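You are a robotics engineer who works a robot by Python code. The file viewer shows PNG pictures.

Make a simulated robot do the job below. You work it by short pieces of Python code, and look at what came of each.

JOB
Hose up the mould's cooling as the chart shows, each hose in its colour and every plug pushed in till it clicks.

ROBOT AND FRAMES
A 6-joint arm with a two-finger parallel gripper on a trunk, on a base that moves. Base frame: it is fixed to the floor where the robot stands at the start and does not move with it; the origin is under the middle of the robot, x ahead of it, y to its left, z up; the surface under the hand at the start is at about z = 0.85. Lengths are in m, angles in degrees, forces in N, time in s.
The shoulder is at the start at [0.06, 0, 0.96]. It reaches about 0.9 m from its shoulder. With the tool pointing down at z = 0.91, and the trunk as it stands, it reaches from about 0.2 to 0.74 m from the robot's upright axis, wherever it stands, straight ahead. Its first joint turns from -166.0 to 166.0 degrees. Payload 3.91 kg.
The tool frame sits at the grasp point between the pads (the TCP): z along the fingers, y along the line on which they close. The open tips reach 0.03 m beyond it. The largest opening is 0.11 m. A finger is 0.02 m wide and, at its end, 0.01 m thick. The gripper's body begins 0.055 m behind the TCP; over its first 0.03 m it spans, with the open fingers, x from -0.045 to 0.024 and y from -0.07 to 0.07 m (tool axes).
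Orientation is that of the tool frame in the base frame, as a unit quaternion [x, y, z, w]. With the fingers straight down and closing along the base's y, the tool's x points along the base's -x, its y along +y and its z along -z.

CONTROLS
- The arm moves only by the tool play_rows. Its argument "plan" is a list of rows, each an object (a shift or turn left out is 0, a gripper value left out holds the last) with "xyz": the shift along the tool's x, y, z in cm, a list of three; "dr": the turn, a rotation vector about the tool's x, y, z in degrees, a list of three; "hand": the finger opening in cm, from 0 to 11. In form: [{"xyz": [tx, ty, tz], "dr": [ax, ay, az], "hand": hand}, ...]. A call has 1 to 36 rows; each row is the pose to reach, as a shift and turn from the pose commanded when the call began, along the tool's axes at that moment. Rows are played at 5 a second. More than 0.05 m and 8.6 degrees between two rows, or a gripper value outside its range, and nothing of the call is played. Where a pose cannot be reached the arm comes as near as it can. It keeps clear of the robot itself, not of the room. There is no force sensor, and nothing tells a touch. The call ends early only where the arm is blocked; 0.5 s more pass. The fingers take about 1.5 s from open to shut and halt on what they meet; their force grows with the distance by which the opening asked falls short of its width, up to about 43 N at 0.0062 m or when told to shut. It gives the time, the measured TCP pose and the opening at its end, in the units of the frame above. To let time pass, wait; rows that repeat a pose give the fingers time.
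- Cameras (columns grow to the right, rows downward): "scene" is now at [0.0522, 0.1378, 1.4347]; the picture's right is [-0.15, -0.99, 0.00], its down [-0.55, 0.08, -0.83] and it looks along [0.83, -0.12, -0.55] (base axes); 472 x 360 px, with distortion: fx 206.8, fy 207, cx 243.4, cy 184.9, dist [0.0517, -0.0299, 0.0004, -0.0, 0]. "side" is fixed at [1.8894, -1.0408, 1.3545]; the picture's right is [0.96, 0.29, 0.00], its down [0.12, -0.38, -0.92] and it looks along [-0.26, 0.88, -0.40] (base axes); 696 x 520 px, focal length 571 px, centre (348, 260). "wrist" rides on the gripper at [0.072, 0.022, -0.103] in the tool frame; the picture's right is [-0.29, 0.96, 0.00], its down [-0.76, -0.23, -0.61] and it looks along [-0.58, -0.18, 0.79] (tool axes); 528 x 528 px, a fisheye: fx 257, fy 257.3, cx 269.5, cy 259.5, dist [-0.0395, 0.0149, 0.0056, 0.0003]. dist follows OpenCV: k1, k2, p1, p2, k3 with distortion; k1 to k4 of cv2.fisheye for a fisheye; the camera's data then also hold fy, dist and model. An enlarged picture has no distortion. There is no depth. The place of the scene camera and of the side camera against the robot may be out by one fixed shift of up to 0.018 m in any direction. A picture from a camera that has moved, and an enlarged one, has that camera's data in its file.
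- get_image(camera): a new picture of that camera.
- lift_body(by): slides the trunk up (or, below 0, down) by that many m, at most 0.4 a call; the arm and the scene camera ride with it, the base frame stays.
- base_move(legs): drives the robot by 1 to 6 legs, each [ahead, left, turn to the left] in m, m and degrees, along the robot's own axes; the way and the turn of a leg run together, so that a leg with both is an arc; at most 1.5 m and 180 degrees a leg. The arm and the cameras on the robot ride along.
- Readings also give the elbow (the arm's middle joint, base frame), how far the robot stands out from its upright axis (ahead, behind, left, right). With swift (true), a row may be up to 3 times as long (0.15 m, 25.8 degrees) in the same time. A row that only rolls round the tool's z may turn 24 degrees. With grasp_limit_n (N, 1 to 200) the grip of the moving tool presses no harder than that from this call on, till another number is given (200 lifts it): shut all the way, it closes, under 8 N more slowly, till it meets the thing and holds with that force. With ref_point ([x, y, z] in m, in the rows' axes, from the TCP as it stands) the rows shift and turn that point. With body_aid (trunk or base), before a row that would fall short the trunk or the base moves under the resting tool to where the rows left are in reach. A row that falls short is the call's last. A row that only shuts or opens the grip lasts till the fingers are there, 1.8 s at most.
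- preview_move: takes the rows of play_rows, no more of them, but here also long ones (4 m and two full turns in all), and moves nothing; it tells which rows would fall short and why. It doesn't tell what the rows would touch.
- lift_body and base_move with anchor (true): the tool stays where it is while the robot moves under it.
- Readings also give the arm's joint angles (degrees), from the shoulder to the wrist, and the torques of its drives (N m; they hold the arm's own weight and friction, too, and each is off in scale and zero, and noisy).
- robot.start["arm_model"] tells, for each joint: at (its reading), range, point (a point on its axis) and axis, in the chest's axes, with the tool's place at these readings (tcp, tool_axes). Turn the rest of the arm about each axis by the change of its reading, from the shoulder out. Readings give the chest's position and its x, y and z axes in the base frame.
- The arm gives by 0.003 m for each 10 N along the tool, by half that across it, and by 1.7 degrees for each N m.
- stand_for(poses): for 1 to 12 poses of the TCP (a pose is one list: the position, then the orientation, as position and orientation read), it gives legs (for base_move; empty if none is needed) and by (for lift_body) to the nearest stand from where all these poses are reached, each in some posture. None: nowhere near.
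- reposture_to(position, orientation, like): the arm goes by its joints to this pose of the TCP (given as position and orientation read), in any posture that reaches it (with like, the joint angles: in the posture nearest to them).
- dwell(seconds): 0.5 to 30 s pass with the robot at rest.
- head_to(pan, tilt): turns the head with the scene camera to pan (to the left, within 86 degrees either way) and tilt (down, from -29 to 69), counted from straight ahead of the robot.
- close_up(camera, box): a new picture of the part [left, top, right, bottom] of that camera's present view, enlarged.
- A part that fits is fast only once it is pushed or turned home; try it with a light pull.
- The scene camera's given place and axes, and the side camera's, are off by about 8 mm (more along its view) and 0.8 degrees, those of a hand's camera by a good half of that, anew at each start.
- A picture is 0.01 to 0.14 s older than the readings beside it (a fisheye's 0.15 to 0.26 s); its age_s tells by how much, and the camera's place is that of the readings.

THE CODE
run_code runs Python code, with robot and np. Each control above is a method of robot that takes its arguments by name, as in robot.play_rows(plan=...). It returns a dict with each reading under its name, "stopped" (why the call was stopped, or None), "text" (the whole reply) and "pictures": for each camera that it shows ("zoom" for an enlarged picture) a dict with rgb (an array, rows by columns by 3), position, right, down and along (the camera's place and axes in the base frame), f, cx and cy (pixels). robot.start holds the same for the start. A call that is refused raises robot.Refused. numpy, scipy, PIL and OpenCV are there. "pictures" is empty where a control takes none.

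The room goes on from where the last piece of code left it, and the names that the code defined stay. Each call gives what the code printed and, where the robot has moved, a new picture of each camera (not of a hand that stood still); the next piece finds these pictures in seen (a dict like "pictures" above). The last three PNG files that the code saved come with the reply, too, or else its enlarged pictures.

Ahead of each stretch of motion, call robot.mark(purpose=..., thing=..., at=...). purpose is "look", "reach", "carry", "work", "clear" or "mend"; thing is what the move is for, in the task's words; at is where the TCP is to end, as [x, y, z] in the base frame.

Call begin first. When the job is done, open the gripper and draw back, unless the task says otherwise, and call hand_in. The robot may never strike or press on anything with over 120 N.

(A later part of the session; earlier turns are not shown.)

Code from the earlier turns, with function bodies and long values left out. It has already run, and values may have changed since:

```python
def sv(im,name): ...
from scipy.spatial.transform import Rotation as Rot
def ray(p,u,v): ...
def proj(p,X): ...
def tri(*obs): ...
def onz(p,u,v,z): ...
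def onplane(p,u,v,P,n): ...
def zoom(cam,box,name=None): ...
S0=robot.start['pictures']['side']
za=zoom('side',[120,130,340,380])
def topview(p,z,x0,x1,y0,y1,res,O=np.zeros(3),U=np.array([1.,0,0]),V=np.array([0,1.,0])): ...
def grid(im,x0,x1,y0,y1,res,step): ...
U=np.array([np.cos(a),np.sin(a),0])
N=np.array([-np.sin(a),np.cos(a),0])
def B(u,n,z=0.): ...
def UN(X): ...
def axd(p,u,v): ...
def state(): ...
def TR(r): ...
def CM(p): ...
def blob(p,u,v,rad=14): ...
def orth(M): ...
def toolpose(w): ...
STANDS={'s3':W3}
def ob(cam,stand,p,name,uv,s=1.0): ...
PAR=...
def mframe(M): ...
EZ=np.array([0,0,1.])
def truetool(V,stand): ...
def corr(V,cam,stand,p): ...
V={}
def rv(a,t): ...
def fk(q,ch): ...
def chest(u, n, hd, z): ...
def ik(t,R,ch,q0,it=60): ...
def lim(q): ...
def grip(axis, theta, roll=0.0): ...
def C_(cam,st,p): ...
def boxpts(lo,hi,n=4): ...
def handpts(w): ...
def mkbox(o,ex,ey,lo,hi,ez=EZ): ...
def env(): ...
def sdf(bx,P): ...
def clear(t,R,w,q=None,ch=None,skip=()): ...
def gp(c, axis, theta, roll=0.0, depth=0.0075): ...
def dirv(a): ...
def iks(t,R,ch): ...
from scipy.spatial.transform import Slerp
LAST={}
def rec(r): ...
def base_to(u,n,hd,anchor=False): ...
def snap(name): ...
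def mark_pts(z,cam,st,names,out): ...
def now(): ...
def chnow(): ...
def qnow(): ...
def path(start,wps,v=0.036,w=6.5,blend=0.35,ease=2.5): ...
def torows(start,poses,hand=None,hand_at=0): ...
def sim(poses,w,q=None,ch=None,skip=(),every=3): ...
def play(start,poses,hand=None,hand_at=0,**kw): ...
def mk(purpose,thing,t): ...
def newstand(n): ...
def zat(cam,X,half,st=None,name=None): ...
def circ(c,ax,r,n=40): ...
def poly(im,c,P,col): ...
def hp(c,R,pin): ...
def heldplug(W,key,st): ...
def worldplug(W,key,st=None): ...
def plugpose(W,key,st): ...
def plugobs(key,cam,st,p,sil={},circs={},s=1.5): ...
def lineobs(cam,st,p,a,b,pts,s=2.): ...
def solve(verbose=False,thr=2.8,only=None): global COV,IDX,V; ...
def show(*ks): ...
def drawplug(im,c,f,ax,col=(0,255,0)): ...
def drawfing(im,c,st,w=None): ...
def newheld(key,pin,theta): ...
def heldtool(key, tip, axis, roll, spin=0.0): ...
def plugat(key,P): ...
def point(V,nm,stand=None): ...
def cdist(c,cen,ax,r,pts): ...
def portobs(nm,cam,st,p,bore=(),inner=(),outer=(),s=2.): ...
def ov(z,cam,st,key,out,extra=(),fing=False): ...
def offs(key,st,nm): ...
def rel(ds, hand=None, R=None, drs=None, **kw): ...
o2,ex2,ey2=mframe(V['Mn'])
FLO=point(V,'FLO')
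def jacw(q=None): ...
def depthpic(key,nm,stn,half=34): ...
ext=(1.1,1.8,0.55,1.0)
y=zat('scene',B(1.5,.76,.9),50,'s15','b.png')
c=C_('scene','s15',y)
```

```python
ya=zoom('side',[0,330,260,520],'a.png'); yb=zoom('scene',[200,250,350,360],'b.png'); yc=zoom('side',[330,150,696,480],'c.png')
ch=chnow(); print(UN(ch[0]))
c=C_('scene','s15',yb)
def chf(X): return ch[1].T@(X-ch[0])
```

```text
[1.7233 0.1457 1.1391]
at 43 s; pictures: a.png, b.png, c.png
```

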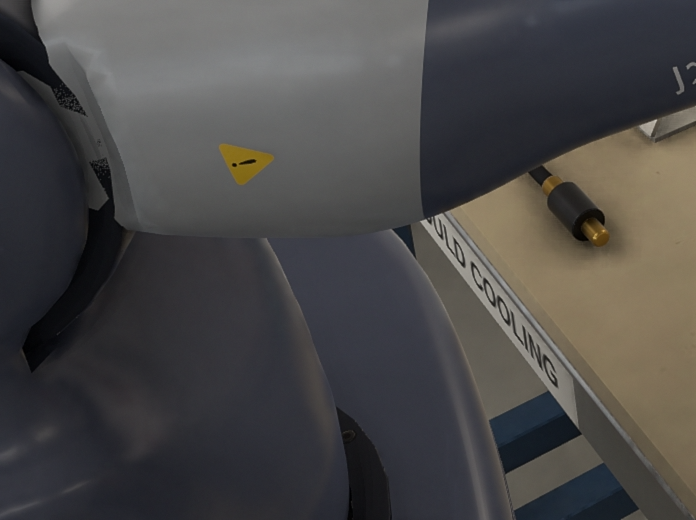

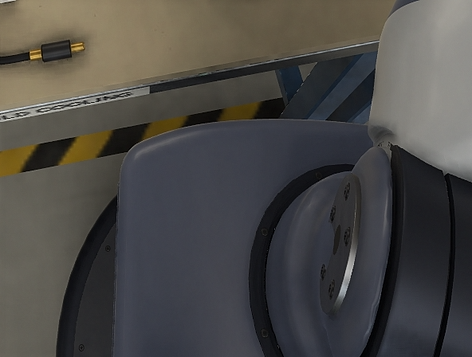

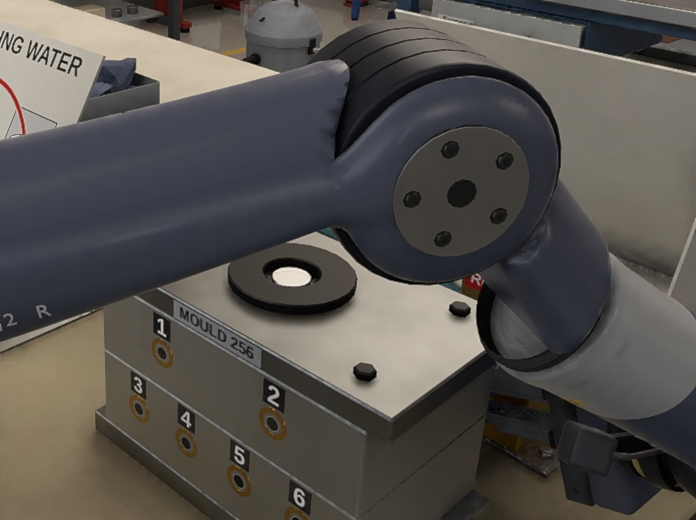

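```python
c=C_('scene','s15',yb)
for z in(.95,.97):
    print(z,[np.round(chf(onz(c,*uv,z))[:2],3) for uv in [(120,170),(135,145),(180,128),(240,120),(300,119),(365,125),(115,330)]],[round(UN(onz(c,*uv,z))[1],3) for uv in [(135,145),(180,128),(240,120),(300,119),(365,125)]])
c=C_('side','s15',ya)
for z in(.95,.97): print(z,[np.round(chf(onz(c,*uv,z))[:2],3) for uv in [(397,235),(440,310),(480,400),(510,515)]],[np.round(UN(onz(c,*uv,z))[:2],3) for uv in [(397,235),(440,310),(480,400),(510,515)]])
c=C_('scene','s15',yb); print('edge',[UN(onz(c,*uv,.85)) for uv in [(10,108),(200,75),(370,47)]])
def clear(t,R,w,q=None,ch=None,skip=()):
    P=t+handpts(w)@R.T; rad=np.zeros(len(P)); nm=['hand']*len(P)
    S=[(t-R[:,2]*s,.042,'flange') for s in(.125,.15,.175)]
    if q is not None:
        _,_,J,AX=fk(q,ch); S+=[(J[4]+AX[4]*s,.045,'wrist') for s in(-.015,.015)]+[(J[3]+(J[4]-J[3])*s,.046-.01*s,'fore') for s in np.linspace(0,1,10)]+[(J[2]+AX[2]*s,.062,'elbow') for s in(-.03,.03)]+[(J[1]+(J[2]-J[1])*s,.065-.015*s,'upper') for s in np.linspace(0,1,8)]
    P=np.r_[P,[s[0] for s in S]]; rad=np.r_[rad,[s[1] for s in S]]; nm+=[s[2] for s in S]
    out=[]
    for k,bx in env().items():
        if k in skip: continue
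        d=sdf(bx,P)-rad; i=d.argmin(); out.append((round(float(d[i]),4),k,nm[i]))
    return sorted(out)[:3]
print('chart corner',UN(tri((C_('side','s3',za),537,117),(C_('scene','s15',y),174,86))[0]))
for st in [(1.7233,.1457,-12.5,1.139),(1.70,.17,0,1.139),(1.66,.17,0,1.139),(1.68,.18,5,1.139)]:
    ch_=chest(*st); print(st)
    for th,ro,hd in[(88,0,-5),(88,6,-5),(78,6,-5),(66,6,-5),(66,6,5),(66,6,15),(66,0,15),(64,6,20)]:
        t,R=gp(B(1.602,.90,.859),dirv(hd),th,ro); s=iks(t,R,ch_)
        print('  ',th,ro,hd,[np.round(q).astype(int).tolist() for q in s[:1]],clear(t,R,.03,s[0],ch_,skip=('table',)) if s else '')
```

```text
0.95 [array([0.135, 0.178]), array([0.153, 0.166]), array([0.167, 0.129]), array([0.174, 0.078]), array([0.176, 0.028]), array([ 0.173, -0.026]), array([0.033, 0.177])] [np.float64(0.331), np.float64(0.336), np.float64(0.332), np.float64(0.323), np.float64(0.308)]
0.97 [array([0.132, 0.177]), array([0.149, 0.166]), array([0.163, 0.13 ]), array([0.17 , 0.081]), array([0.172, 0.032]), array([ 0.168, -0.02 ]), array([0.034, 0.176])] [np.float64(0.327), np.float64(0.332), np.float64(0.329), np.float64(0.32), np.float64(0.305)]
0.95 [array([0.165, 0.147]), array([0.172, 0.094]), array([0.176, 0.041]), array([ 0.174, -0.014])] [array([1.616, 0.338]), array([1.669, 0.334]), array([1.722, 0.326]), array([1.774, 0.312])]
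0.97 [array([0.163, 0.119]), array([0.17 , 0.069]), array([0.174, 0.018]), array([ 0.172, -0.033])] [array([1.643, 0.331]), array([1.693, 0.326]), array([1.743, 0.319]), array([1.793, 0.306])]
edge [array([1.481 , 0.4051, 0.85  ]), array([1.6741, 0.3989, 0.85  ]), array([1.8553, 0.3916, 0.85  ])]
chart corner [1.4943 0.6652 1.1138]
(1.7233, 0.1457, -12.5, 1.139)
   88 0 -5 [] 
   88 6 -5 [[-25, 89, 11, -4, 75, 108]] [(0.0253, 'teal', 'hand'), (0.0519, 'ring', 'fore'), (0.0566, 'mtop', 'fore')]
   78 6 -5 [] 
   66 6 -5 [] 
   66 6 5 [] 
   66 6 15 [[-31, 90, 11, -25, 75, 101]] [(0.033, 'teal', 'hand'), (0.0342, 'chart', 'fore'), (0.0626, 'mtop', 'fore')]
   66 0 15 [] 
   64 6 20 [[-32, 88, 17, -28, 71, 99]] [(0.0291, 'chart', 'fore'), (0.0364, 'teal', 'hand'), (0.0708, 'mtop', 'fore')]
(1.7, 0.17, 0, 1.139)
   88 0 -5 [[-9, 86, 18, -2, 77, 105]] [(0.0169, 'teal', 'hand'), (0.0714, 'ring', 'fore'), (0.0739, 'mtop', 'fore')]
   88 6 -5 [[-10, 80, 31, -4, 64, 106]] [(0.0253, 'teal', 'hand'), (0.0846, 'chart', 'fore'), (0.089, 'ring', 'fore')]
   78 6 -5 [[-13, 83, 25, -14, 71, 113]] [(0.0237, 'teal', 'hand'), (0.0554, 'chart', 'fore'), (0.0864, 'mtop', 'fore')]
   66 6 -5 [[-16, 90, 13, -25, 82, 117]] [(0.0215, 'teal', 'hand'), (0.024, 'chart', 'fore'), (0.0747, 'mtop', 'fore')]
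   66 6 5 [[-17, 84, 24, -26, 72, 111]] [(0.0231, 'chart', 'fore'), (0.0293, 'teal', 'hand'), (0.0903, 'mtop', 'fore')]
   66 6 15 [[-16, 81, 33, -27, 64, 104]] [(0.0271, 'chart', 'fore'), (0.033, 'teal', 'hand'), (0.0972, 'mtop', 'fore')]
   66 0 15 [[-16, 86, 21, -25, 75, 98]] [(0.0241, 'teal', 'hand'), (0.0244, 'chart', 'fore'), (0.086, 'mtop', 'fore')]
   64 6 20 [[-17, 79, 36, -30, 61, 102]] [(0.0233, 'chart', 'fore'), (0.0364, 'teal', 'hand'), (0.0989, 'mtop', 'fore')]
(1.66, 0.17, 0, 1.139)
   88 0 -5 [[-6, 84, 21, -2, 75, 101]] [(0.0169, 'teal', 'hand'), (0.073, 'chart', 'fore'), (0.0813, 'mtop', 'fore')]
   88 6 -5 [[-6, 79, 33, -4, 62, 103]] [(0.0253, 'teal', 'hand'), (0.0749, 'chart', 'fore'), (0.0944, 'mtop', 'fore')]
   78 6 -5 [[-9, 81, 29, -14, 68, 110]] [(0.0237, 'teal', 'hand'), (0.0464, 'chart', 'fore'), (0.0959, 'mtop', 'fore')]
   66 6 -5 [[-13, 86, 20, -25, 77, 116]] [(0.0115, 'chart', 'fore'), (0.0215, 'teal', 'hand'), (0.0932, 'mtop', 'fore')]
   66 6 5 [[-13, 82, 30, -27, 69, 109]] [(0.0144, 'chart', 'fore'), (0.0293, 'teal', 'hand'), (0.1031, 'mtop', 'fore')]
   66 6 15 [[-13, 79, 37, -28, 61, 102]] [(0.0203, 'chart', 'fore'), (0.033, 'teal', 'hand'), (0.107, 'mtop', 'fore')]
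   66 0 15 [[-13, 83, 27, -25, 71, 97]] [(0.0152, 'chart', 'fore'), (0.0241, 'teal', 'hand'), (0.1008, 'mtop', 'fore')]
   64 6 20 [[-13, 77, 40, -30, 57, 100]] [(0.0166, 'chart', 'fore'), (0.0364, 'teal', 'hand'), (0.1084, 'mtop', 'fore')]
(1.68, 0.18, 5, 1.139)
   88 0 -5 [[-2, 82, 26, -2, 72, 103]] [(0.0169, 'teal', 'hand'), (0.0802, 'chart', 'fore'), (0.0884, 'ring', 'fore')]
   88 6 -5 [[-2, 77, 37, -4, 61, 104]] [(0.0253, 'teal', 'hand'), (0.0814, 'chart', 'fore'), (0.0987, 'mtop', 'fore')]
   78 6 -5 [[-6, 80, 32, -14, 66, 112]] [(0.0237, 'teal', 'hand'), (0.0529, 'chart', 'fore'), (0.0997, 'mtop', 'fore')]
   66 6 -5 [[-10, 85, 24, -25, 76, 118]] [(0.018, 'chart', 'fore'), (0.0215, 'teal', 'hand'), (0.0961, 'mtop', 'fore')]
   66 6 5 [[-10, 81, 32, -27, 68, 111]] [(0.0207, 'chart', 'fore'), (0.0293, 'teal', 'hand'), (0.1049, 'mtop', 'fore')]
   66 6 15 [[-9, 78, 39, -28, 60, 104]] [(0.0258, 'chart', 'fore'), (0.033, 'teal', 'hand'), (0.1083, 'mtop', 'fore')]
   66 0 15 [[-9, 82, 30, -26, 70, 99]] [(0.0215, 'chart', 'fore'), (0.0241, 'teal', 'hand'), (0.1029, 'mtop', 'fore')]
   64 6 20 [[-10, 76, 42, -31, 57, 102]] [(0.022, 'chart', 'fore'), (0.0364, 'teal', 'hand'), (0.1093, 'mtop', 'fore')]
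at 43 s; pictures: none, as the robot has not moved
```

```python
def tochest(P,a,b): return b[0]+b[1]@a[1].T@(P[0]-a[0]), b[1]@a[1].T@P[1]
chB=chest(1.695,.19,-1,1.139); ch=chnow(); chB=(chB[0],rv(EZ,np.radians(55.2-43.7))@ch[1])
GB=gp(B(1.600,.900,.859),dirv(0),65,3)
print(iks(*GB,chB)[:1],clear(*GB,.034,iks(*GB,chB)[0],chB,skip=('table',)))
preB=(B(1.585,.865,1.06),GB[1])
Pn=tochest(preB,chB,ch); print(UN(Pn[0]))
st=now(); st=(st[0]-ey2*.003,st[1])
w1=(st[0]-st[1][:,2]*0.07,st[1])
w2=(B(1.93,.745,1.10),Slerp([0,1],Rot.from_matrix([st[1],Pn[1]]))(0.15).as_matrix())
ps=path(st,[w1,w2,(Pn[0]+EZ*0.02,Pn[1])],v=0.035,w=7.5); sim(ps,0.03)
print(robot.preview_move(plan=torows(st,ps))['text'])
```

```text
[array([-17.9351,  84.4715,  23.9809, -25.4144,  77.6627, 114.464 ])] [(0.0226, 'chart', 'fore'), (0.0226, 'teal', 'hand'), (0.0945, 'mtop', 'fore')]
[1.7501 0.8291 1.0601]
0 [1.8792 0.7503 0.9165] [ 20  86  37  57 100 -42]  [(0.008, 'manif', 'hand'), (0.0218, 'mnbase', 'hand')]
3 [1.9368 0.7459 0.9636] [ 24  83  31  56 105 -36]  [(0.0199, 'manif', 'hand'), (0.0446, 'mtop', 'hand')]
6 [1.931  0.7456 1.0642] [ 24  65  47  54  97 -27]  [(0.0452, 'mtop', 'hand'), (0.0454, 'manif', 'hand')]
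9 [1.9053 0.7565 1.0973] [ 20  53  59  50  80 -14]  [(0.0586, 'manif', 'hand'), (0.0674, 'mtop', 'hand')]
12 [1.8688 0.7736 1.0932] [12 45 68 39 60  9]  [(0.0507, 'manif', 'hand'), (0.0767, 'pipes', 'hand')]
15 [1.8323 0.7907 1.0892] [ 1 42 69 16 50 46]  [(0.0485, 'manif', 'hand'), (0.0721, 'pipes', 'hand')]
18 [1.7958 0.8077 1.0852] [-10  47  61 -10  59  84]  [(0.0495, 'manif', 'hand'), (0.0702, 'pipes', 'hand')]
21 [1.7598 0.8245 1.0812] [-18  58  42 -23  81 107]  [(0.0652, 'manif', 'hand'), (0.0806, 'pipes', 'hand')]
23 [1.7501 0.8291 1.0801] [-19  62  35 -25  89 111]  [(0.0718, 'manif', 'hand'), (0.0837, 'teal', 'hand')]
rows 24 max joint step 13.9 limit margin 8.8 worst ((0.008, 'manif', 'hand'), 0)
every row is in reach
at 43 s; pictures: scene, wrist, side
```

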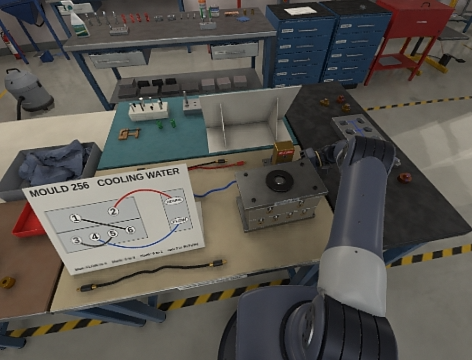

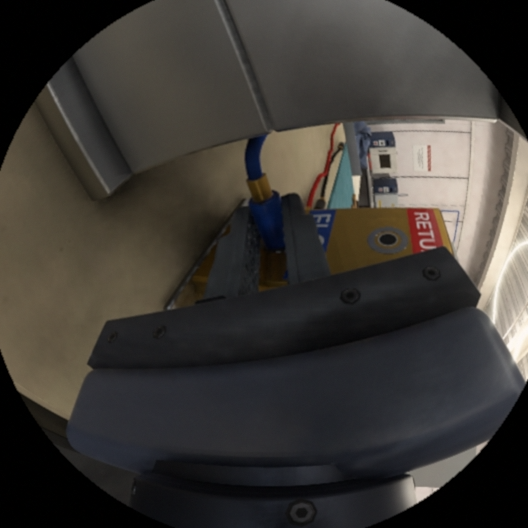

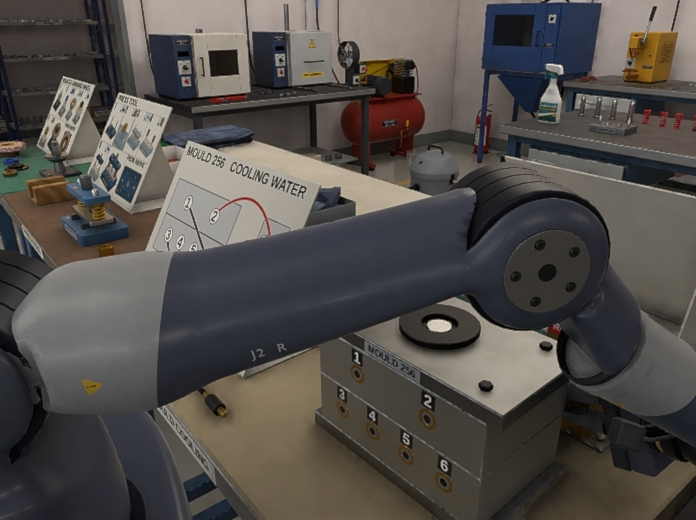

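```python
def release(st,wps,hand,v=0.03,w=7):
    ps=path(st,wps,v=v,w=w); rows=[{'hand':hand*100}]+torows(st,ps,hand)
    r=rec(robot.play_rows(plan=rows)); t,R=now(); print('t',LAST['time_s'],'at',UN(t),'err',UN(t-ps[-1][0])*1000,'grip',LAST['grip_width'],'q',qnow()); return r
w1=(st[0]-st[1][:,2]*0.065,st[1]); w1b=(w1[0]+EZ*0.05,st[1])
mk('clear','blue plug in FLOW',w1b[0])
release(st,[w1,w1b],0.034)
newstand('s16'); y=zat('wrist',FLO-ey2*.02,70,'s16'); sv(np.clip((y['rgb']/255.)**0.7*255,0,255).astype(np.uint8),'a.png')
PAR['X0']=(np.r_[UN(FLO),0,np.pi/2-.02],1)
im=y['rgb'].copy(); drawplug(im,C_('wrist','s16',y),FLO,ey2); sv(im,'b.png'); del PAR['X0']
```

```text
t 45.5 at [1.9336 0.7447 0.9852] err [ 0.2435 -1.5965 -2.131 ] grip 0.0346 q [ 23.7  82.7  29.6  56.5 109.4 -35.4]
s16 tool from cam [ 2.0211 -0.4568  0.9852] reading [2.0217, -0.4555, 0.9853] dR [-0.026  -0.1804  0.0331]
at 46 s; pictures: scene, wrist, side, a.png, b.png
```

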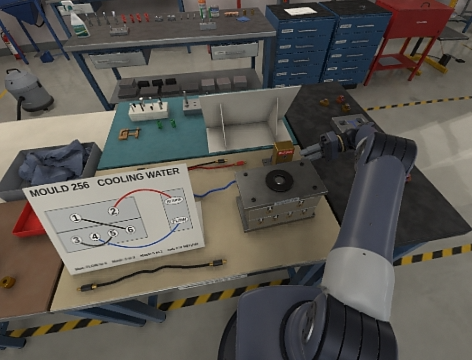

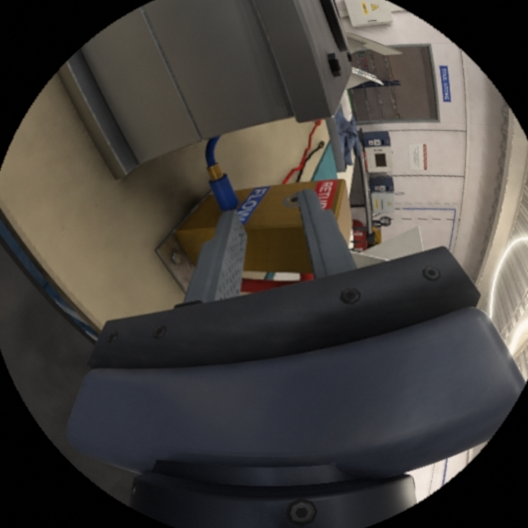

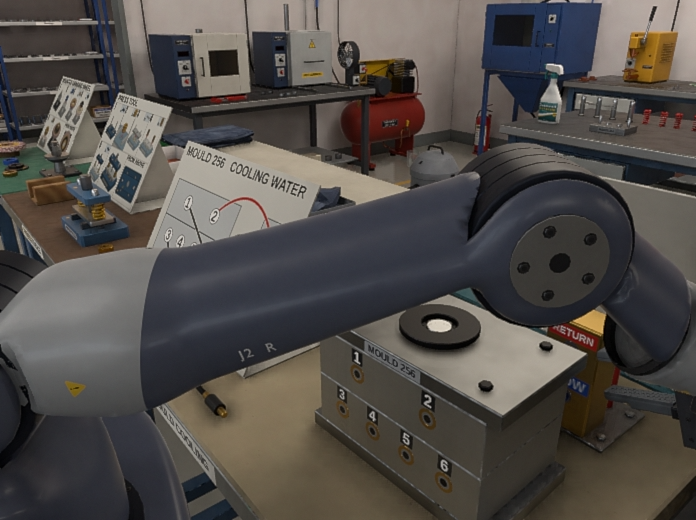

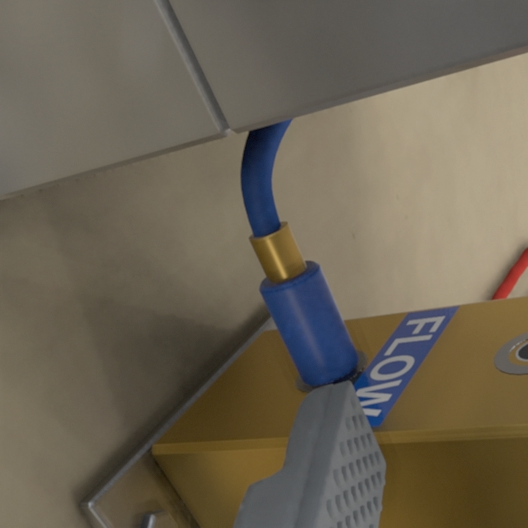

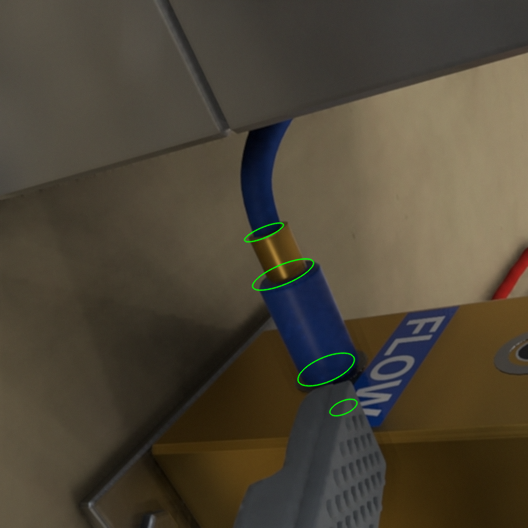

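```python
def basepose():
    ch=chnow(); return UN(ch[0])[0],UN(ch[0])[1],np.degrees(np.arctan2(ch[1][1,0],ch[1][0,0]))-56.2
def base_to(u,n,hd,anchor=False):
    u0,n0,h0=basepose(); d=B(u-u0,n-n0); th=np.radians(hd-h0)
    d=rv(EZ,-np.radians(h0+56.2)-th/2)@d/np.sinc(th/2/np.pi)
    kw=dict(anchor=True) if anchor else {}
    r=rec(robot.base_move(legs=[[float(d[0]),float(d[1]),float(np.degrees(th))]],**kw)); print('base',np.round(basepose(),3),'t',LAST['time_s']); return r
mk('reach','rear black hose plug',GB[0])
st=now()
ps=path(st,[w2,(Pn[0]+EZ*0.02,Pn[1])],v=0.035,w=7); sim(ps,0.034,every=0)
play(st,ps)
base_to(1.695,.188,-1)
W=newstand('s17'); print(UN(toolpose(W)[0]))
y1=zat('wrist',B(1.60,.90,.859),45,'s17','a.png')
y2=zoom('side',[0,380,260,520],'b.png')
```

```text
rows 22 max joint step 12.8 limit margin 6.8 worst ((0.0182, 'manif', 'hand'), 0)
t 50.8 at [1.751  0.8287 1.0805] err mm [ 0.9047 -0.3872  0.361 ] deg [-0.1   0.29 -0.21] grip 0.0346 q [-18.8  61.8  34.9 -24.3  88.7 110.3]
base [ 1.697  0.187 -0.993] t 52.0
s17 tool from cam [ 1.7985 -0.1665  1.0817] reading [1.8008, -0.1668, 1.0825] dR [0.0724 0.0641 0.1128]
[1.5871 0.8621 1.0817]
at 52 s; pictures: scene, wrist, side, a.png, b.png
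```

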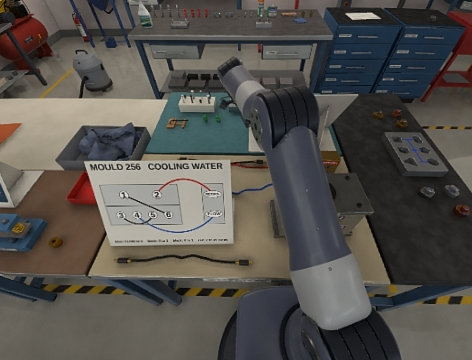

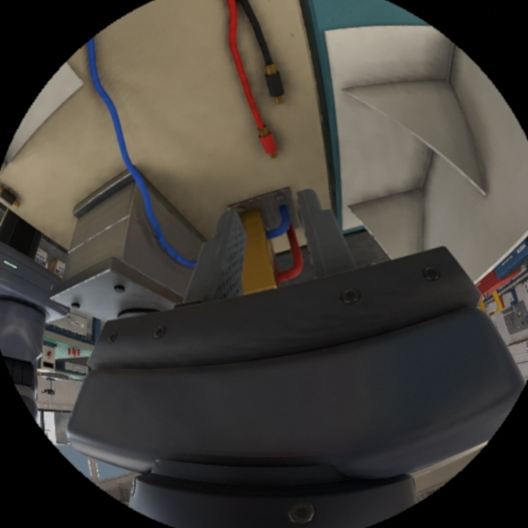

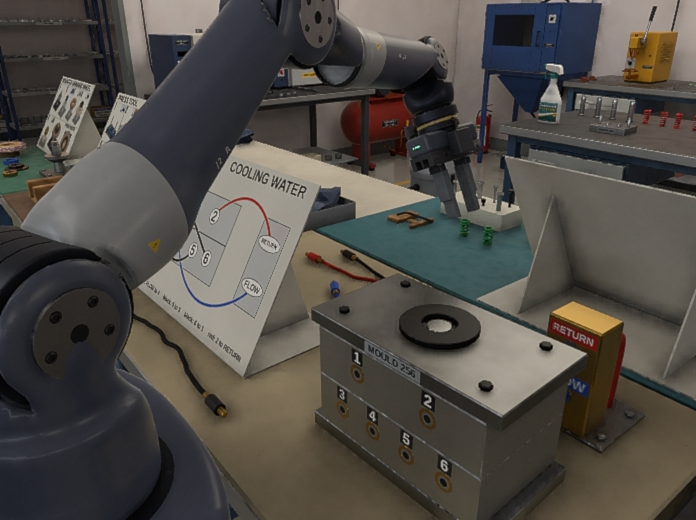

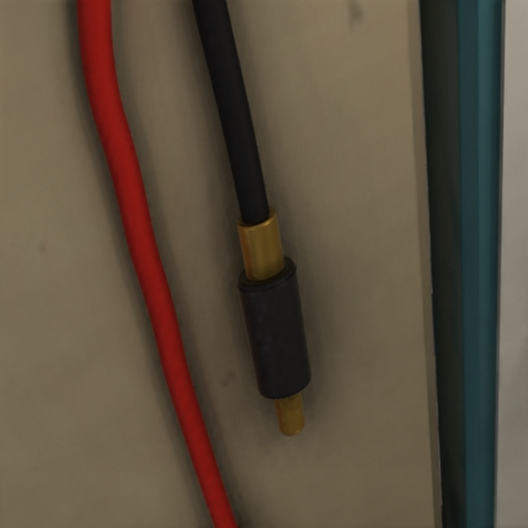

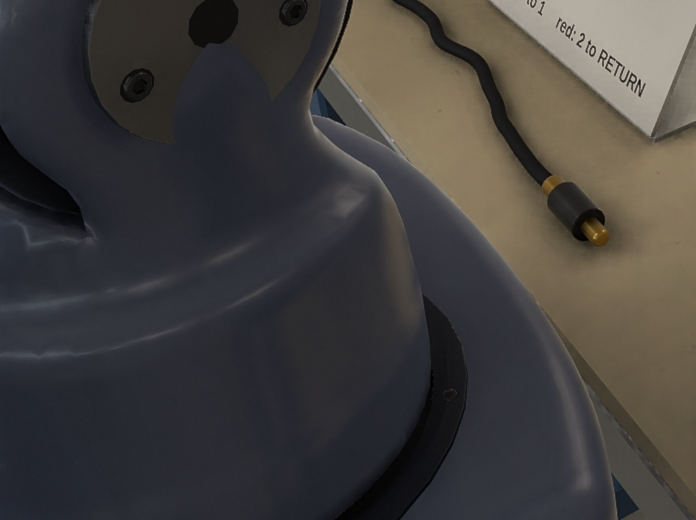

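```python
def newstand(n):
    w=snap(n); PAR['w_'+n]=(np.zeros(6),np.r_[[.001]*3,[np.radians(.08)]*3]); V['w_'+n]=np.zeros(6)
    # start from the mean of the two independent pose readings
    t,R=toolpose(w); e=np.r_[(np.array(LAST['position'])-t)/2,Rot.from_matrix(Rot.from_quat(LAST['orientation']).as_matrix()@R.T).as_rotvec()/2]
    PAR['w_'+n]=(e,np.r_[[.0008]*3,[np.radians(.08)]*3]); V['w_'+n]=e.copy(); return w
newstand('s17')
def newworld(key,u,n,hd,z=.8595,sz=.0005,sp=.015):
    PAR[key]=(np.array([u,n,z,0,np.radians(hd)]),np.array([1,1,sz,sp,1])); V[key]=PAR[key][0].copy()
newworld('WB',1.618,.899,-5)
plugobs('WB','wrist','s17',y1,sil=dict(fer=[(238,230),(245,268),(278,218),(283,255)],nose=[(276,405),(280,428),(303,398),(304,425)],sleeve=[(240,295),(256,380),(297,275),(310,370)]),circs=dict(end=[(258,225)],tip=[(293,436)],front=[(284,398)],fer0=[(265,281)]))
solve(only=['WB']); show('WB'); print(np.degrees(V['WB'][4]))
ov(y1,'wrist','s17','WB','a.png')
f,ax=worldplug(V,'WB'); cB=f-ax*.018; cB[2]=.8595
GB=gp(cB,dirv(-2),65,2,depth=.0075)
st=truetool(V,'s17'); pre=(GB[0]+EZ*.035-GB[1][:,2]*0.01,GB[1])
ps=path(st,[(pre[0]+EZ*.05-N*.004,GB[1]),pre,GB],v=0.03); sim(ps,0.032,every=1)
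print(robot.preview_move(plan=torows(st,ps))['text'])
yb=zoom('side',[300,245,380,305],'b.png')
```

```text
s17 tool from cam [ 1.7985 -0.1665  1.0817] reading [1.8008, -0.1668, 1.0825] dR [0.0724 0.0641 0.1128]
rms 0.569
WB [ 1.6217  0.9026  0.8595 -0.0005 -0.0477] +- [0.0004 0.0002 0.0005 0.0139 0.0078]
-2.7349560527368473
0 [1.5882 0.8644 1.0769] [-19  63  34 -24  89 110]  [(0.0567, 'teal', 'hand'), (0.1228, 'chart', 'fore')]
1 [1.5882 0.8698 1.0614] [-19  65  33 -24  88 111]  [(0.051, 'teal', 'hand'), (0.1115, 'chart', 'fore')]
2 [1.5882 0.8783 1.0369] [-18  68  30 -24  88 111]  [(0.0421, 'teal', 'hand'), (0.094, 'chart', 'fore')]
3 [1.5883 0.8872 1.011 ] [-18  72  26 -24  88 111]  [(0.0326, 'teal', 'hand'), (0.0746, 'chart', 'fore')]
4 [1.5883 0.8959 0.9851] [-18  77  22 -24  88 112]  [(0.0236, 'teal', 'hand'), (0.0568, 'chart', 'fore')]
5 [1.5883 0.9004 0.9583] [-18  80  19 -24  87 112]  [(0.0189, 'teal', 'hand'), (0.0417, 'chart', 'fore')]
6 [1.5885 0.9024 0.9311] [-18  83  18 -24  86 113]  [(0.0169, 'teal', 'hand'), (0.0311, 'chart', 'fore')]
7 [1.5905 0.9029 0.9052] [-18  86  17 -24  84 113]  [(0.0161, 'teal', 'hand'), (0.0229, 'table', 'hand')]
8 [1.592  0.903  0.8888] [-17  88  16 -24  83 113]  [(0.0065, 'table', 'hand'), (0.0159, 'teal', 'hand')]
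9 [1.5925 0.903  0.8834] [-17  88  16 -24  83 113]  [(0.0011, 'table', 'hand'), (0.0159, 'teal', 'hand')]
rows 10 max joint step 4.4 limit margin 13.9 worst ((0.0011, 'table', 'hand'), 9)
every row is in reach
at 52 s; pictures: scene, wrist, side, a.png, b.png
```

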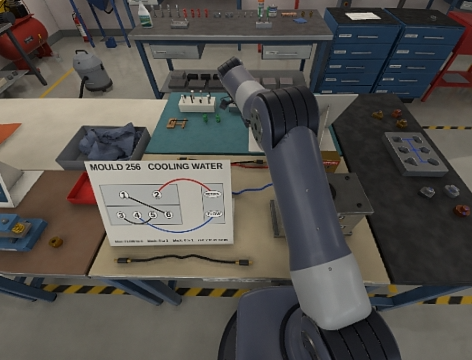

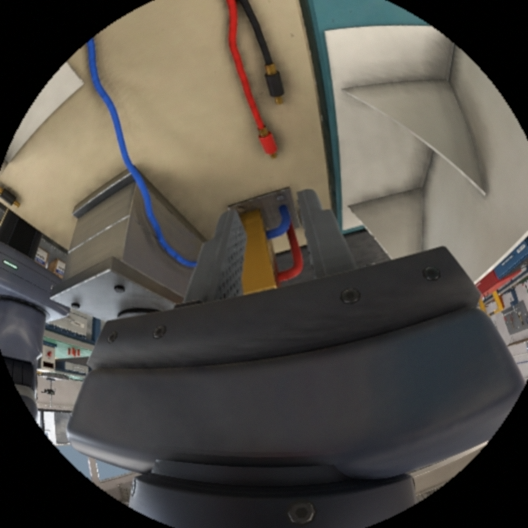

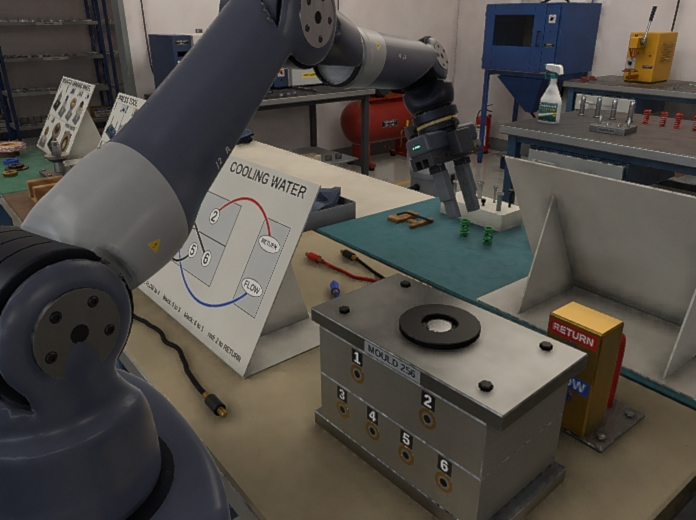

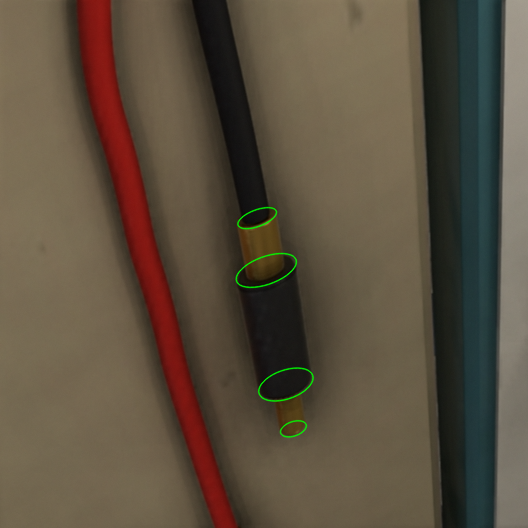

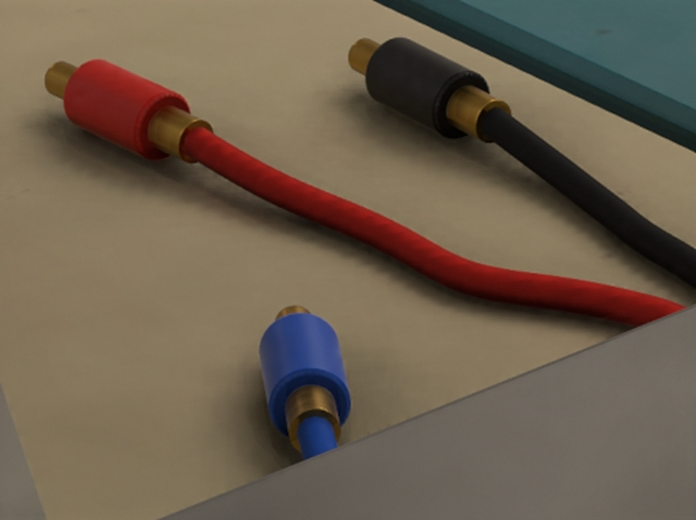

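```python
ps=path(st,[(pre[0]+EZ*.05-N*.004,GB[1]),pre],v=0.03)
play(st,ps,0.030)
newstand('s18')
y1=zat('wrist',cB,45,'s18'); ov(y1,'wrist','s18','WB','a.png',fing=True)
y2=zoom('side',[250,90,480,300],'b.png')
y3=zoom('scene',[200,90,320,200],'c.png')
```

```text
t 54.1 at [1.5865 0.9035 0.9272] err mm [-1.7722  0.6498 -0.2639] deg [-0.02 -0.03 -0.02] grip 0.0303 q [-17.8  83.4  18.3 -24.4  85.2 112.7]
s18 tool from cam [ 1.821  -0.1318  0.9272] reading [1.8217, -0.1323, 0.9266] dR [-0.1965  0.2521 -0.1626]
at 54 s; pictures: scene, wrist, side, a.png, b.png, c.png
```

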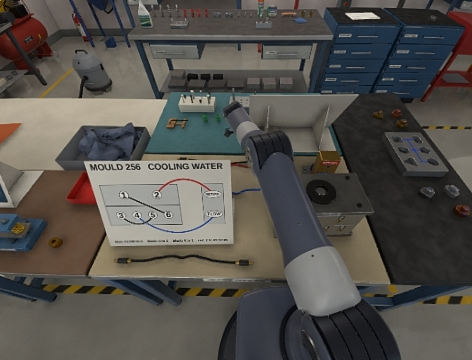

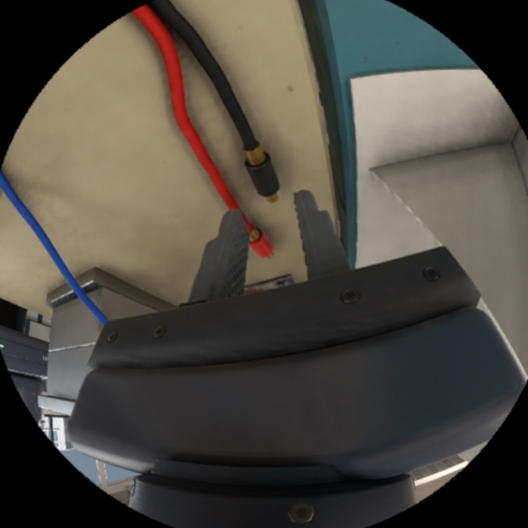

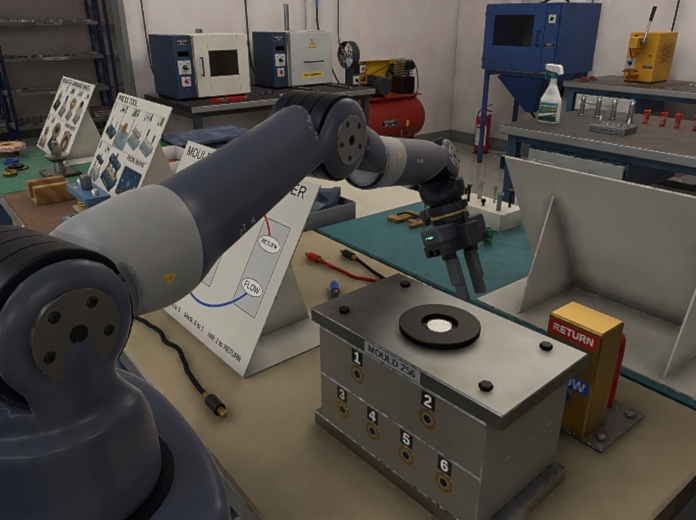

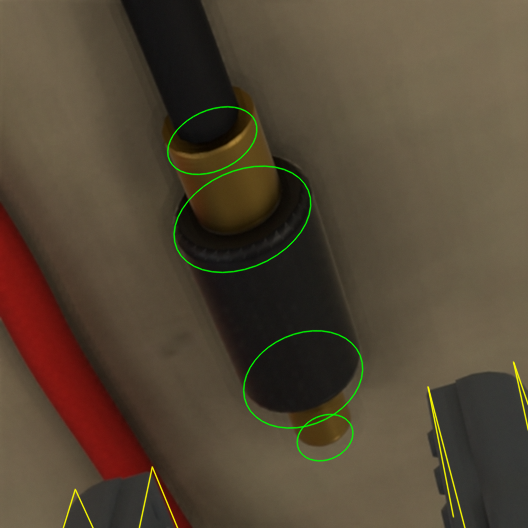

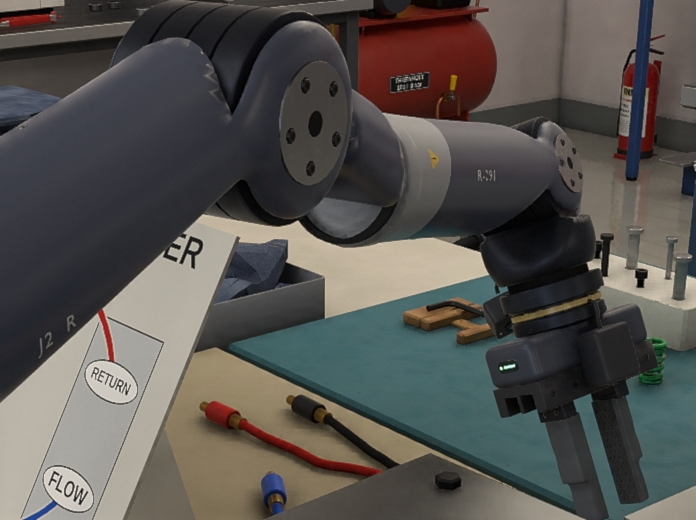

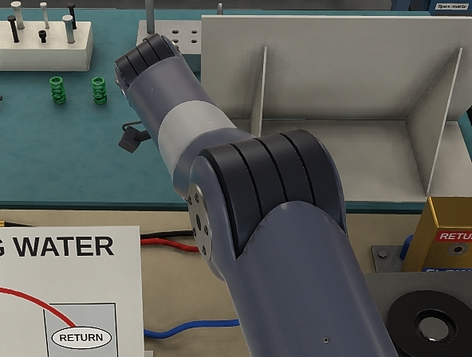

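```python
plugobs('WB','wrist','s18',y1,sil=dict(fer=[(166,145),(192,208),(255,108),(277,178)],nose=[(291,418),(298,432),(346,405),(350,420)],sleeve=[(180,250),(240,385),(315,205),(358,335)]),circs=dict(end=[(218,152)],tip=[(325,446)],front=[(290,412)],fer0=[(238,233)]),s=2)
solve(); show('WB','w_s17','w_s18')
def grasp(key,stn,theta,roll,back=.018,depth=.0075,dhd=0.,w=.03):
    f,ax=worldplug(V,key); c=f-ax*back; a=rv(EZ,np.radians(dhd))@ax
    G=gp(c,a,theta,roll,depth=depth); st=truetool(V,stn); ps=path(st,[G],v=0.02,ease=2.5); sim(ps,w,every=0)
    rows=torows(st,ps); rows.append(dict(rows[-1])); rows.append(dict(rows[-1],hand=0.0))
    r=rec(robot.play_rows(plan=rows)); print('t',LAST['time_s'],'grip',LAST['grip_width'],'err',UN(np.array(LAST['position'])-G[0])*1000,UN(now()[0]-G[0])*1000,LAST['joint torques'])
    return G,G[1].T@(c-G[0])
G,pin=grasp('WB','s18',65,2); print(pin)
newstand('s19'); newheld('H2',pin,65); V['H2'][:3]+=np.array([-np.cos(V['H2'][3]),0,np.sin(V['H2'][3])])*.0015; PAR['H2']=(V['H2'].copy(),PAR['H2'][1])
y1=zat('wrist',G[0]+G[1]@pin,45,'s19'); ov(y1,'wrist','s19','H2','a.png',fing=True)
```

```text
rms 0.549
WB [ 1.6206  0.9029  0.8593 -0.0058 -0.0453] +- [0.0009 0.0007 0.0005 0.0107 0.0044]
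w_s17 [ 0.0007  0.0004  0.0002 -0.0003 -0.0002 -0.0008] +- [0.0007 0.0007 0.0008 0.0014 0.0014 0.0014]
w_s18 [ 0.0008 -0.0008  0.0004  0.0016 -0.0024  0.0013] +- [0.0007 0.0007 0.0007 0.0014 0.0014 0.0014]
rows 5 max joint step 1.6 limit margin 13.3 worst ((0.0011, 'table', 'hand'), 4)
t 56.1 grip 0.0164 err [ 0.3394  1.4731 -1.0736] [-0.2141 -0.0504 -0.4276] [0.61, -23.71, 0.1, -6.49, -0.58, 0.22, -0.07]
[-0.      0.      0.0264]
s19 tool from cam [ 1.8249 -0.1347  0.8829] reading [1.8262, -0.1337, 0.8823] dR [-0.0681  0.1945 -0.0796]
at 56 s; pictures: scene, wrist, side, a.png
```

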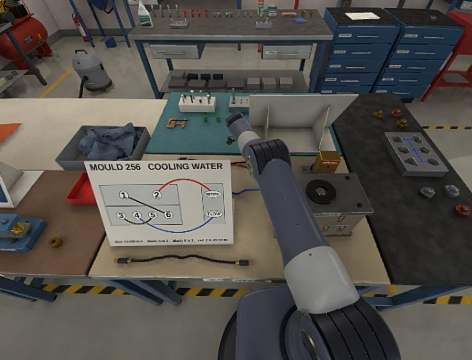

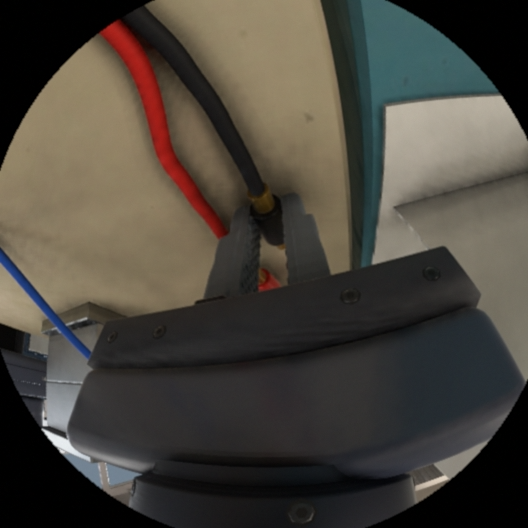

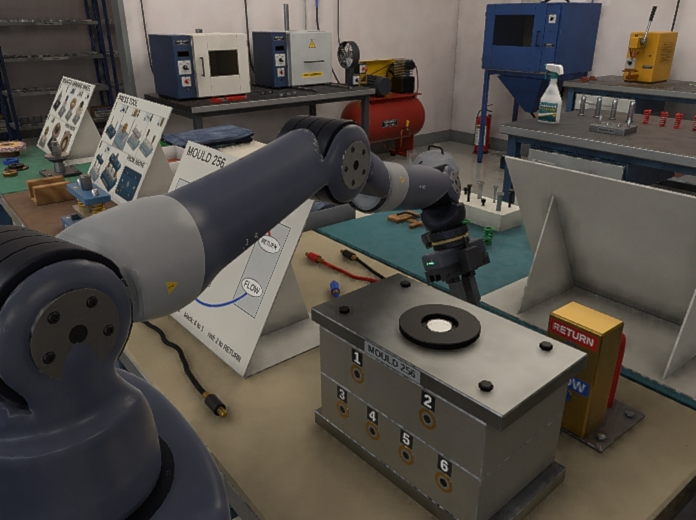

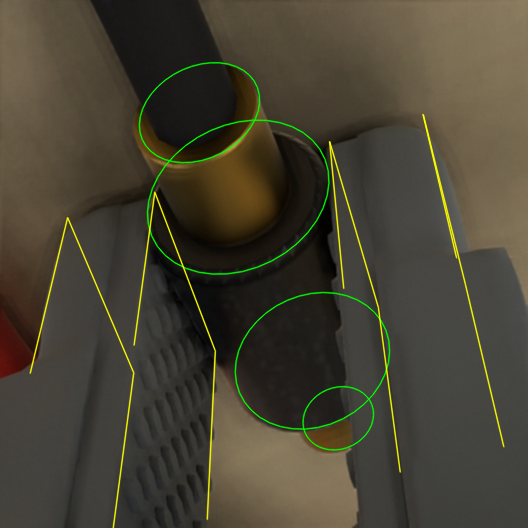

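```python
o,ex,ey=mframe(V['M'])
K2={'p3':gp(point(V,'p3')-ey*.018,ey,65),'p3far':gp(point(V,'p3')-ey*.06,ey,65),'lay':gp(B(1.78,.50,1.04),dirv(140),65),'lay0':gp(B(1.90,.56,1.2),dirv(140),65),'BL':gp(B(1.99,.48,.859),dirv(0),65),'p5':gp(point(V,'p5')-ey*.018,ey,65),'AR':gp(B(1.531,.449,.859),dirv(0),65),'p6':gp(point(V,'p6')-ey*.018,ey,65),'p4':gp(point(V,'p4')-ey*.018,ey,55),'AL':gp(B(1.52,.46,.859),dirv(175),75),'p1':gp(point(V,'p1')-ey*.018,ey,75)}
def occl(q,ch,X,camp):
    _,_,J,AX=fk(q,ch); m=9
    for a,b,r_ in[(J[0],J[1],.09),(J[1],J[2],.065),(J[3],J[4],.046)]:
        for s in np.linspace(0,1,8):
            P=a+(b-a)*s; d=X-camp; t=np.clip((P-camp)@d/(d@d),0,1); m=min(m,np.linalg.norm(camp+t*d-P)-r_)
    return m
res=[]
for u in(1.6,1.68,1.76):
  for n in(0.0,-.06,-.12):
    for z in(1.139,1.05,.96):
        ch_=chest(u,n,-1,z); row=[]; 
        for k,(t,R) in K2.items():
            s=[q for q in iks(t,R,ch_) if q[4]>0 and abs(q[3])<120]
            row.append(s[0] if s else None)
        if any(r_ is None for r_ in row): print(u,n,z,'no',[k for k,r_ in zip(K2,row) if r_ is None]); continue
        Q=np.array(row); print(u,n,z,'minJ5',Q[:,4].min().round(),'maxJ5',Q[:,4].max().round(),'J6',Q[:,5].min().round(),Q[:,5].max().round(),'J4',np.abs(Q[:,3]).max().round(),'minJ3',Q[:,2].min().round(),'occl',np.round([occl(Q[i],ch_,point(V,p),S0['position']) for i,p in[(0,'p3'),(5,'p5'),(7,'p6')]],3))
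```

```text
1.6 0.0 1.139 minJ5 8.0 maxJ5 94.0 J6 -136.0 140.0 J4 112.0 minJ3 41.0 occl [0.102 0.079 0.066]
1.6 0.0 1.05 minJ5 17.0 maxJ5 109.0 J6 -99.0 132.0 J4 64.0 minJ3 20.0 occl [0.102 0.079 0.066]
1.6 0.0 0.96 no ['lay0']
1.6 -0.06 1.139 minJ5 11.0 maxJ5 100.0 J6 -110.0 133.0 J4 90.0 minJ3 20.0 occl [0.102 0.079 0.066]
1.6 -0.06 1.05 no ['lay0']
1.6 -0.06 0.96 no ['lay0']
1.6 -0.12 1.139 no ['lay0']
1.6 -0.12 1.05 no ['lay0']
1.6 -0.12 0.96 no ['lay0']
1.68 0.0 1.139 no ['p3far', 'p4']
1.68 0.0 1.05 minJ5 9.0 maxJ5 100.0 J6 -88.0 137.0 J4 69.0 minJ3 40.0 occl [0.102 0.079 0.066]
1.68 0.0 0.96 no ['lay0']
1.68 -0.06 1.139 no ['p4']
1.68 -0.06 1.05 minJ5 11.0 maxJ5 106.0 J6 -86.0 131.0 J4 41.0 minJ3 19.0 occl [0.102 0.079 0.066]
1.68 -0.06 0.96 no ['lay0']
1.68 -0.12 1.139 minJ5 7.0 maxJ5 99.0 J6 -89.0 130.0 J4 65.0 minJ3 15.0 occl [0.102 0.079 0.066]
1.68 -0.12 1.05 no ['lay0']
1.68 -0.12 0.96 no ['lay0']
1.76 0.0 1.139 no ['p4']
1.76 0.0 1.05 minJ5 2.0 maxJ5 93.0 J6 -76.0 140.0 J4 37.0 minJ3 51.0 occl [0.102 0.079 0.066]
1.76 0.0 0.96 minJ5 19.0 maxJ5 109.0 J6 -70.0 136.0 J4 31.0 minJ3 29.0 occl [0.102 0.079 0.066]
1.76 -0.06 1.139 no ['p4']
1.76 -0.06 1.05 minJ5 7.0 maxJ5 97.0 J6 -76.0 135.0 J4 33.0 minJ3 35.0 occl [0.102 0.079 0.066]
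1.76 -0.06 0.96 no ['lay0']
1.76 -0.12 1.139 minJ5 2.0 maxJ5 89.0 J6 -79.0 132.0 J4 34.0 minJ3 32.0 occl [0.102 0.079 0.066]
1.76 -0.12 1.05 minJ5 13.0 maxJ5 108.0 J6 -75.0 129.0 J4 30.0 minJ3 5.0 occl [0.102 0.079 0.066]
1.76 -0.12 0.96 no ['lay0']
at 56 s; pictures: none, as the robot has not moved
```

```python
st=truetool(V,'s19')
w1=hp(B(1.625,.90,1.03),grip(dirv(0),65,12),pin)
w2=hp(B(1.68,.885,1.22),grip(dirv(8),65,27),pin)
w3=hp(B(1.80,.72,1.39),grip(dirv(70),65,0),pin)
ps=path(st,[w1,w2,w3],v=0.032,w=6.5); sim(ps,0.018,every=2)
print(robot.preview_move(plan=torows(st,ps))['text'])
```

```text
0 [1.5924 0.9037 0.8888] [-17  87  17 -24  83 114]  [(0.0066, 'table', 'hand'), (0.0151, 'teal', 'hand')]
2 [1.5987 0.9012 0.9366] [-17  79  27 -26  79 115]  [(0.0203, 'teal', 'hand'), (0.044, 'chart', 'fore')]
4 [1.6067 0.8979 0.9982] [-17  70  34 -27  77 115]  [(0.0273, 'teal', 'hand'), (0.0815, 'chart', 'fore')]
6 [1.6176 0.8936 1.0591] [-16  61  40 -28  75 114]  [(0.0362, 'teal', 'hand'), (0.1233, 'chart', 'fore')]
8 [1.6336 0.8873 1.1188] [-15  53  46 -29  72 112]  [(0.0608, 'teal', 'hand'), (0.1557, 'chart', 'hand')]
10 [1.6514 0.8802 1.178 ] [-14  46  50 -30  69 109]  [(0.0769, 'teal', 'hand'), (0.1801, 'chart', 'hand')]
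12 [1.6707 0.8674 1.2307] [-12  39  53 -28  67 102]  [(0.1118, 'teal', 'hand'), (0.2121, 'chart', 'hand')]
14 [1.6926 0.8439 1.2714] [ -9  32  56 -25  66  89]  [(0.1566, 'teal', 'hand'), (0.2313, 'chart', 'hand')]
16 [1.7162 0.8133 1.3041] [ -6  26  59 -19  68  70]  [(0.2019, 'teal', 'hand'), (0.251, 'mtop', 'upper')]
18 [1.7399 0.7826 1.3367] [ -2  21  59 -14  72  52]  [(0.2471, 'teal', 'hand'), (0.251, 'mtop', 'upper')]
20 [1.7636 0.7518 1.3692] [ 3 18 57 -9 77 33]  [(0.251, 'mtop', 'upper'), (0.2587, 'mould', 'upper')]
22 [1.7867 0.7218 1.4009] [ 7 16 54 -5 85 16]  [(0.251, 'mtop', 'upper'), (0.2587, 'mould', 'upper')]
24 [1.7962 0.7095 1.4139] [ 9 15 52 -4 88  9]  [(0.251, 'mtop', 'upper'), (0.2587, 'mould', 'upper')]
rows 25 max joint step 9.4 limit margin 14.5 worst ((0.0066, 'table', 'hand'), 0)
every row is in reach
at 56 s; pictures: scene, wrist, side
```

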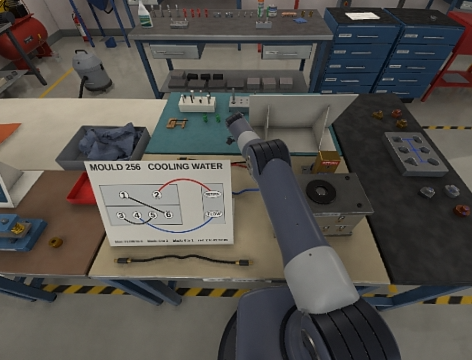

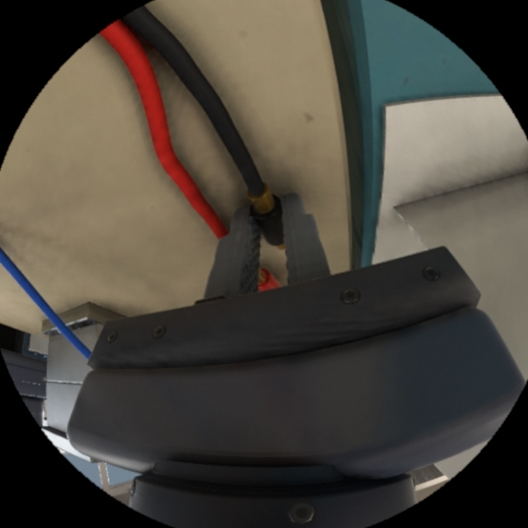

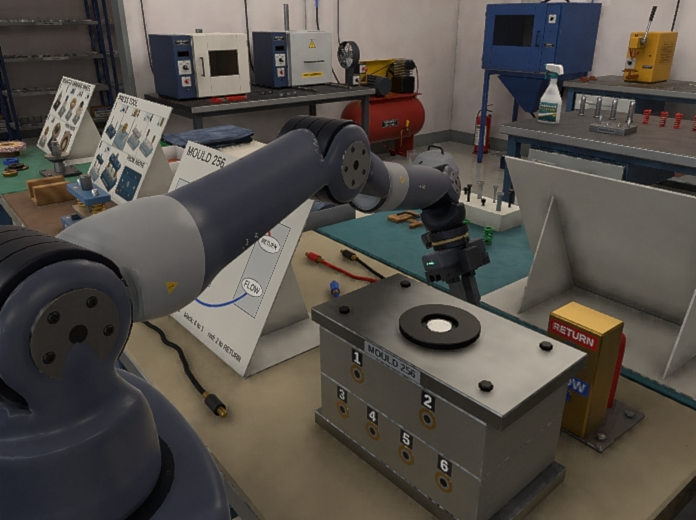

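```python
mk('carry','rear black hose plug to port 3',K2['p3'][0])
w2=hp(B(1.69,.875,1.24),grip(dirv(12),65,25),pin)
ps=path(st,[w1,w2],v=0.032,w=6.5)
play(st,ps)
newstand('s20'); t,R=truetool(V,'s20')
y1=zat('wrist',t+R@pin,45,'s20'); ov(y1,'wrist','s20','H2','a.png',fing=True)
y2=zat('side',t+R@pin,45,'s20'); ov(y2,'side','s20','H2','b.png',fing=True)
```

```text
t 59.5 at [1.682  0.8618 1.2612] err mm [ 0.7585 -1.0048 -0.4941] deg [-0.22 -0.12 -0.13] grip 0.0164 q [-10.   36.   52.4 -25.8  67.7  97.5]
s20 tool from cam [ 1.8771 -0.2195  1.2611] reading [1.8785, -0.2197, 1.262] dR [-0.2127  0.0371 -0.0339]
at 61 s; pictures: scene, wrist, side, a.png, b.png
```

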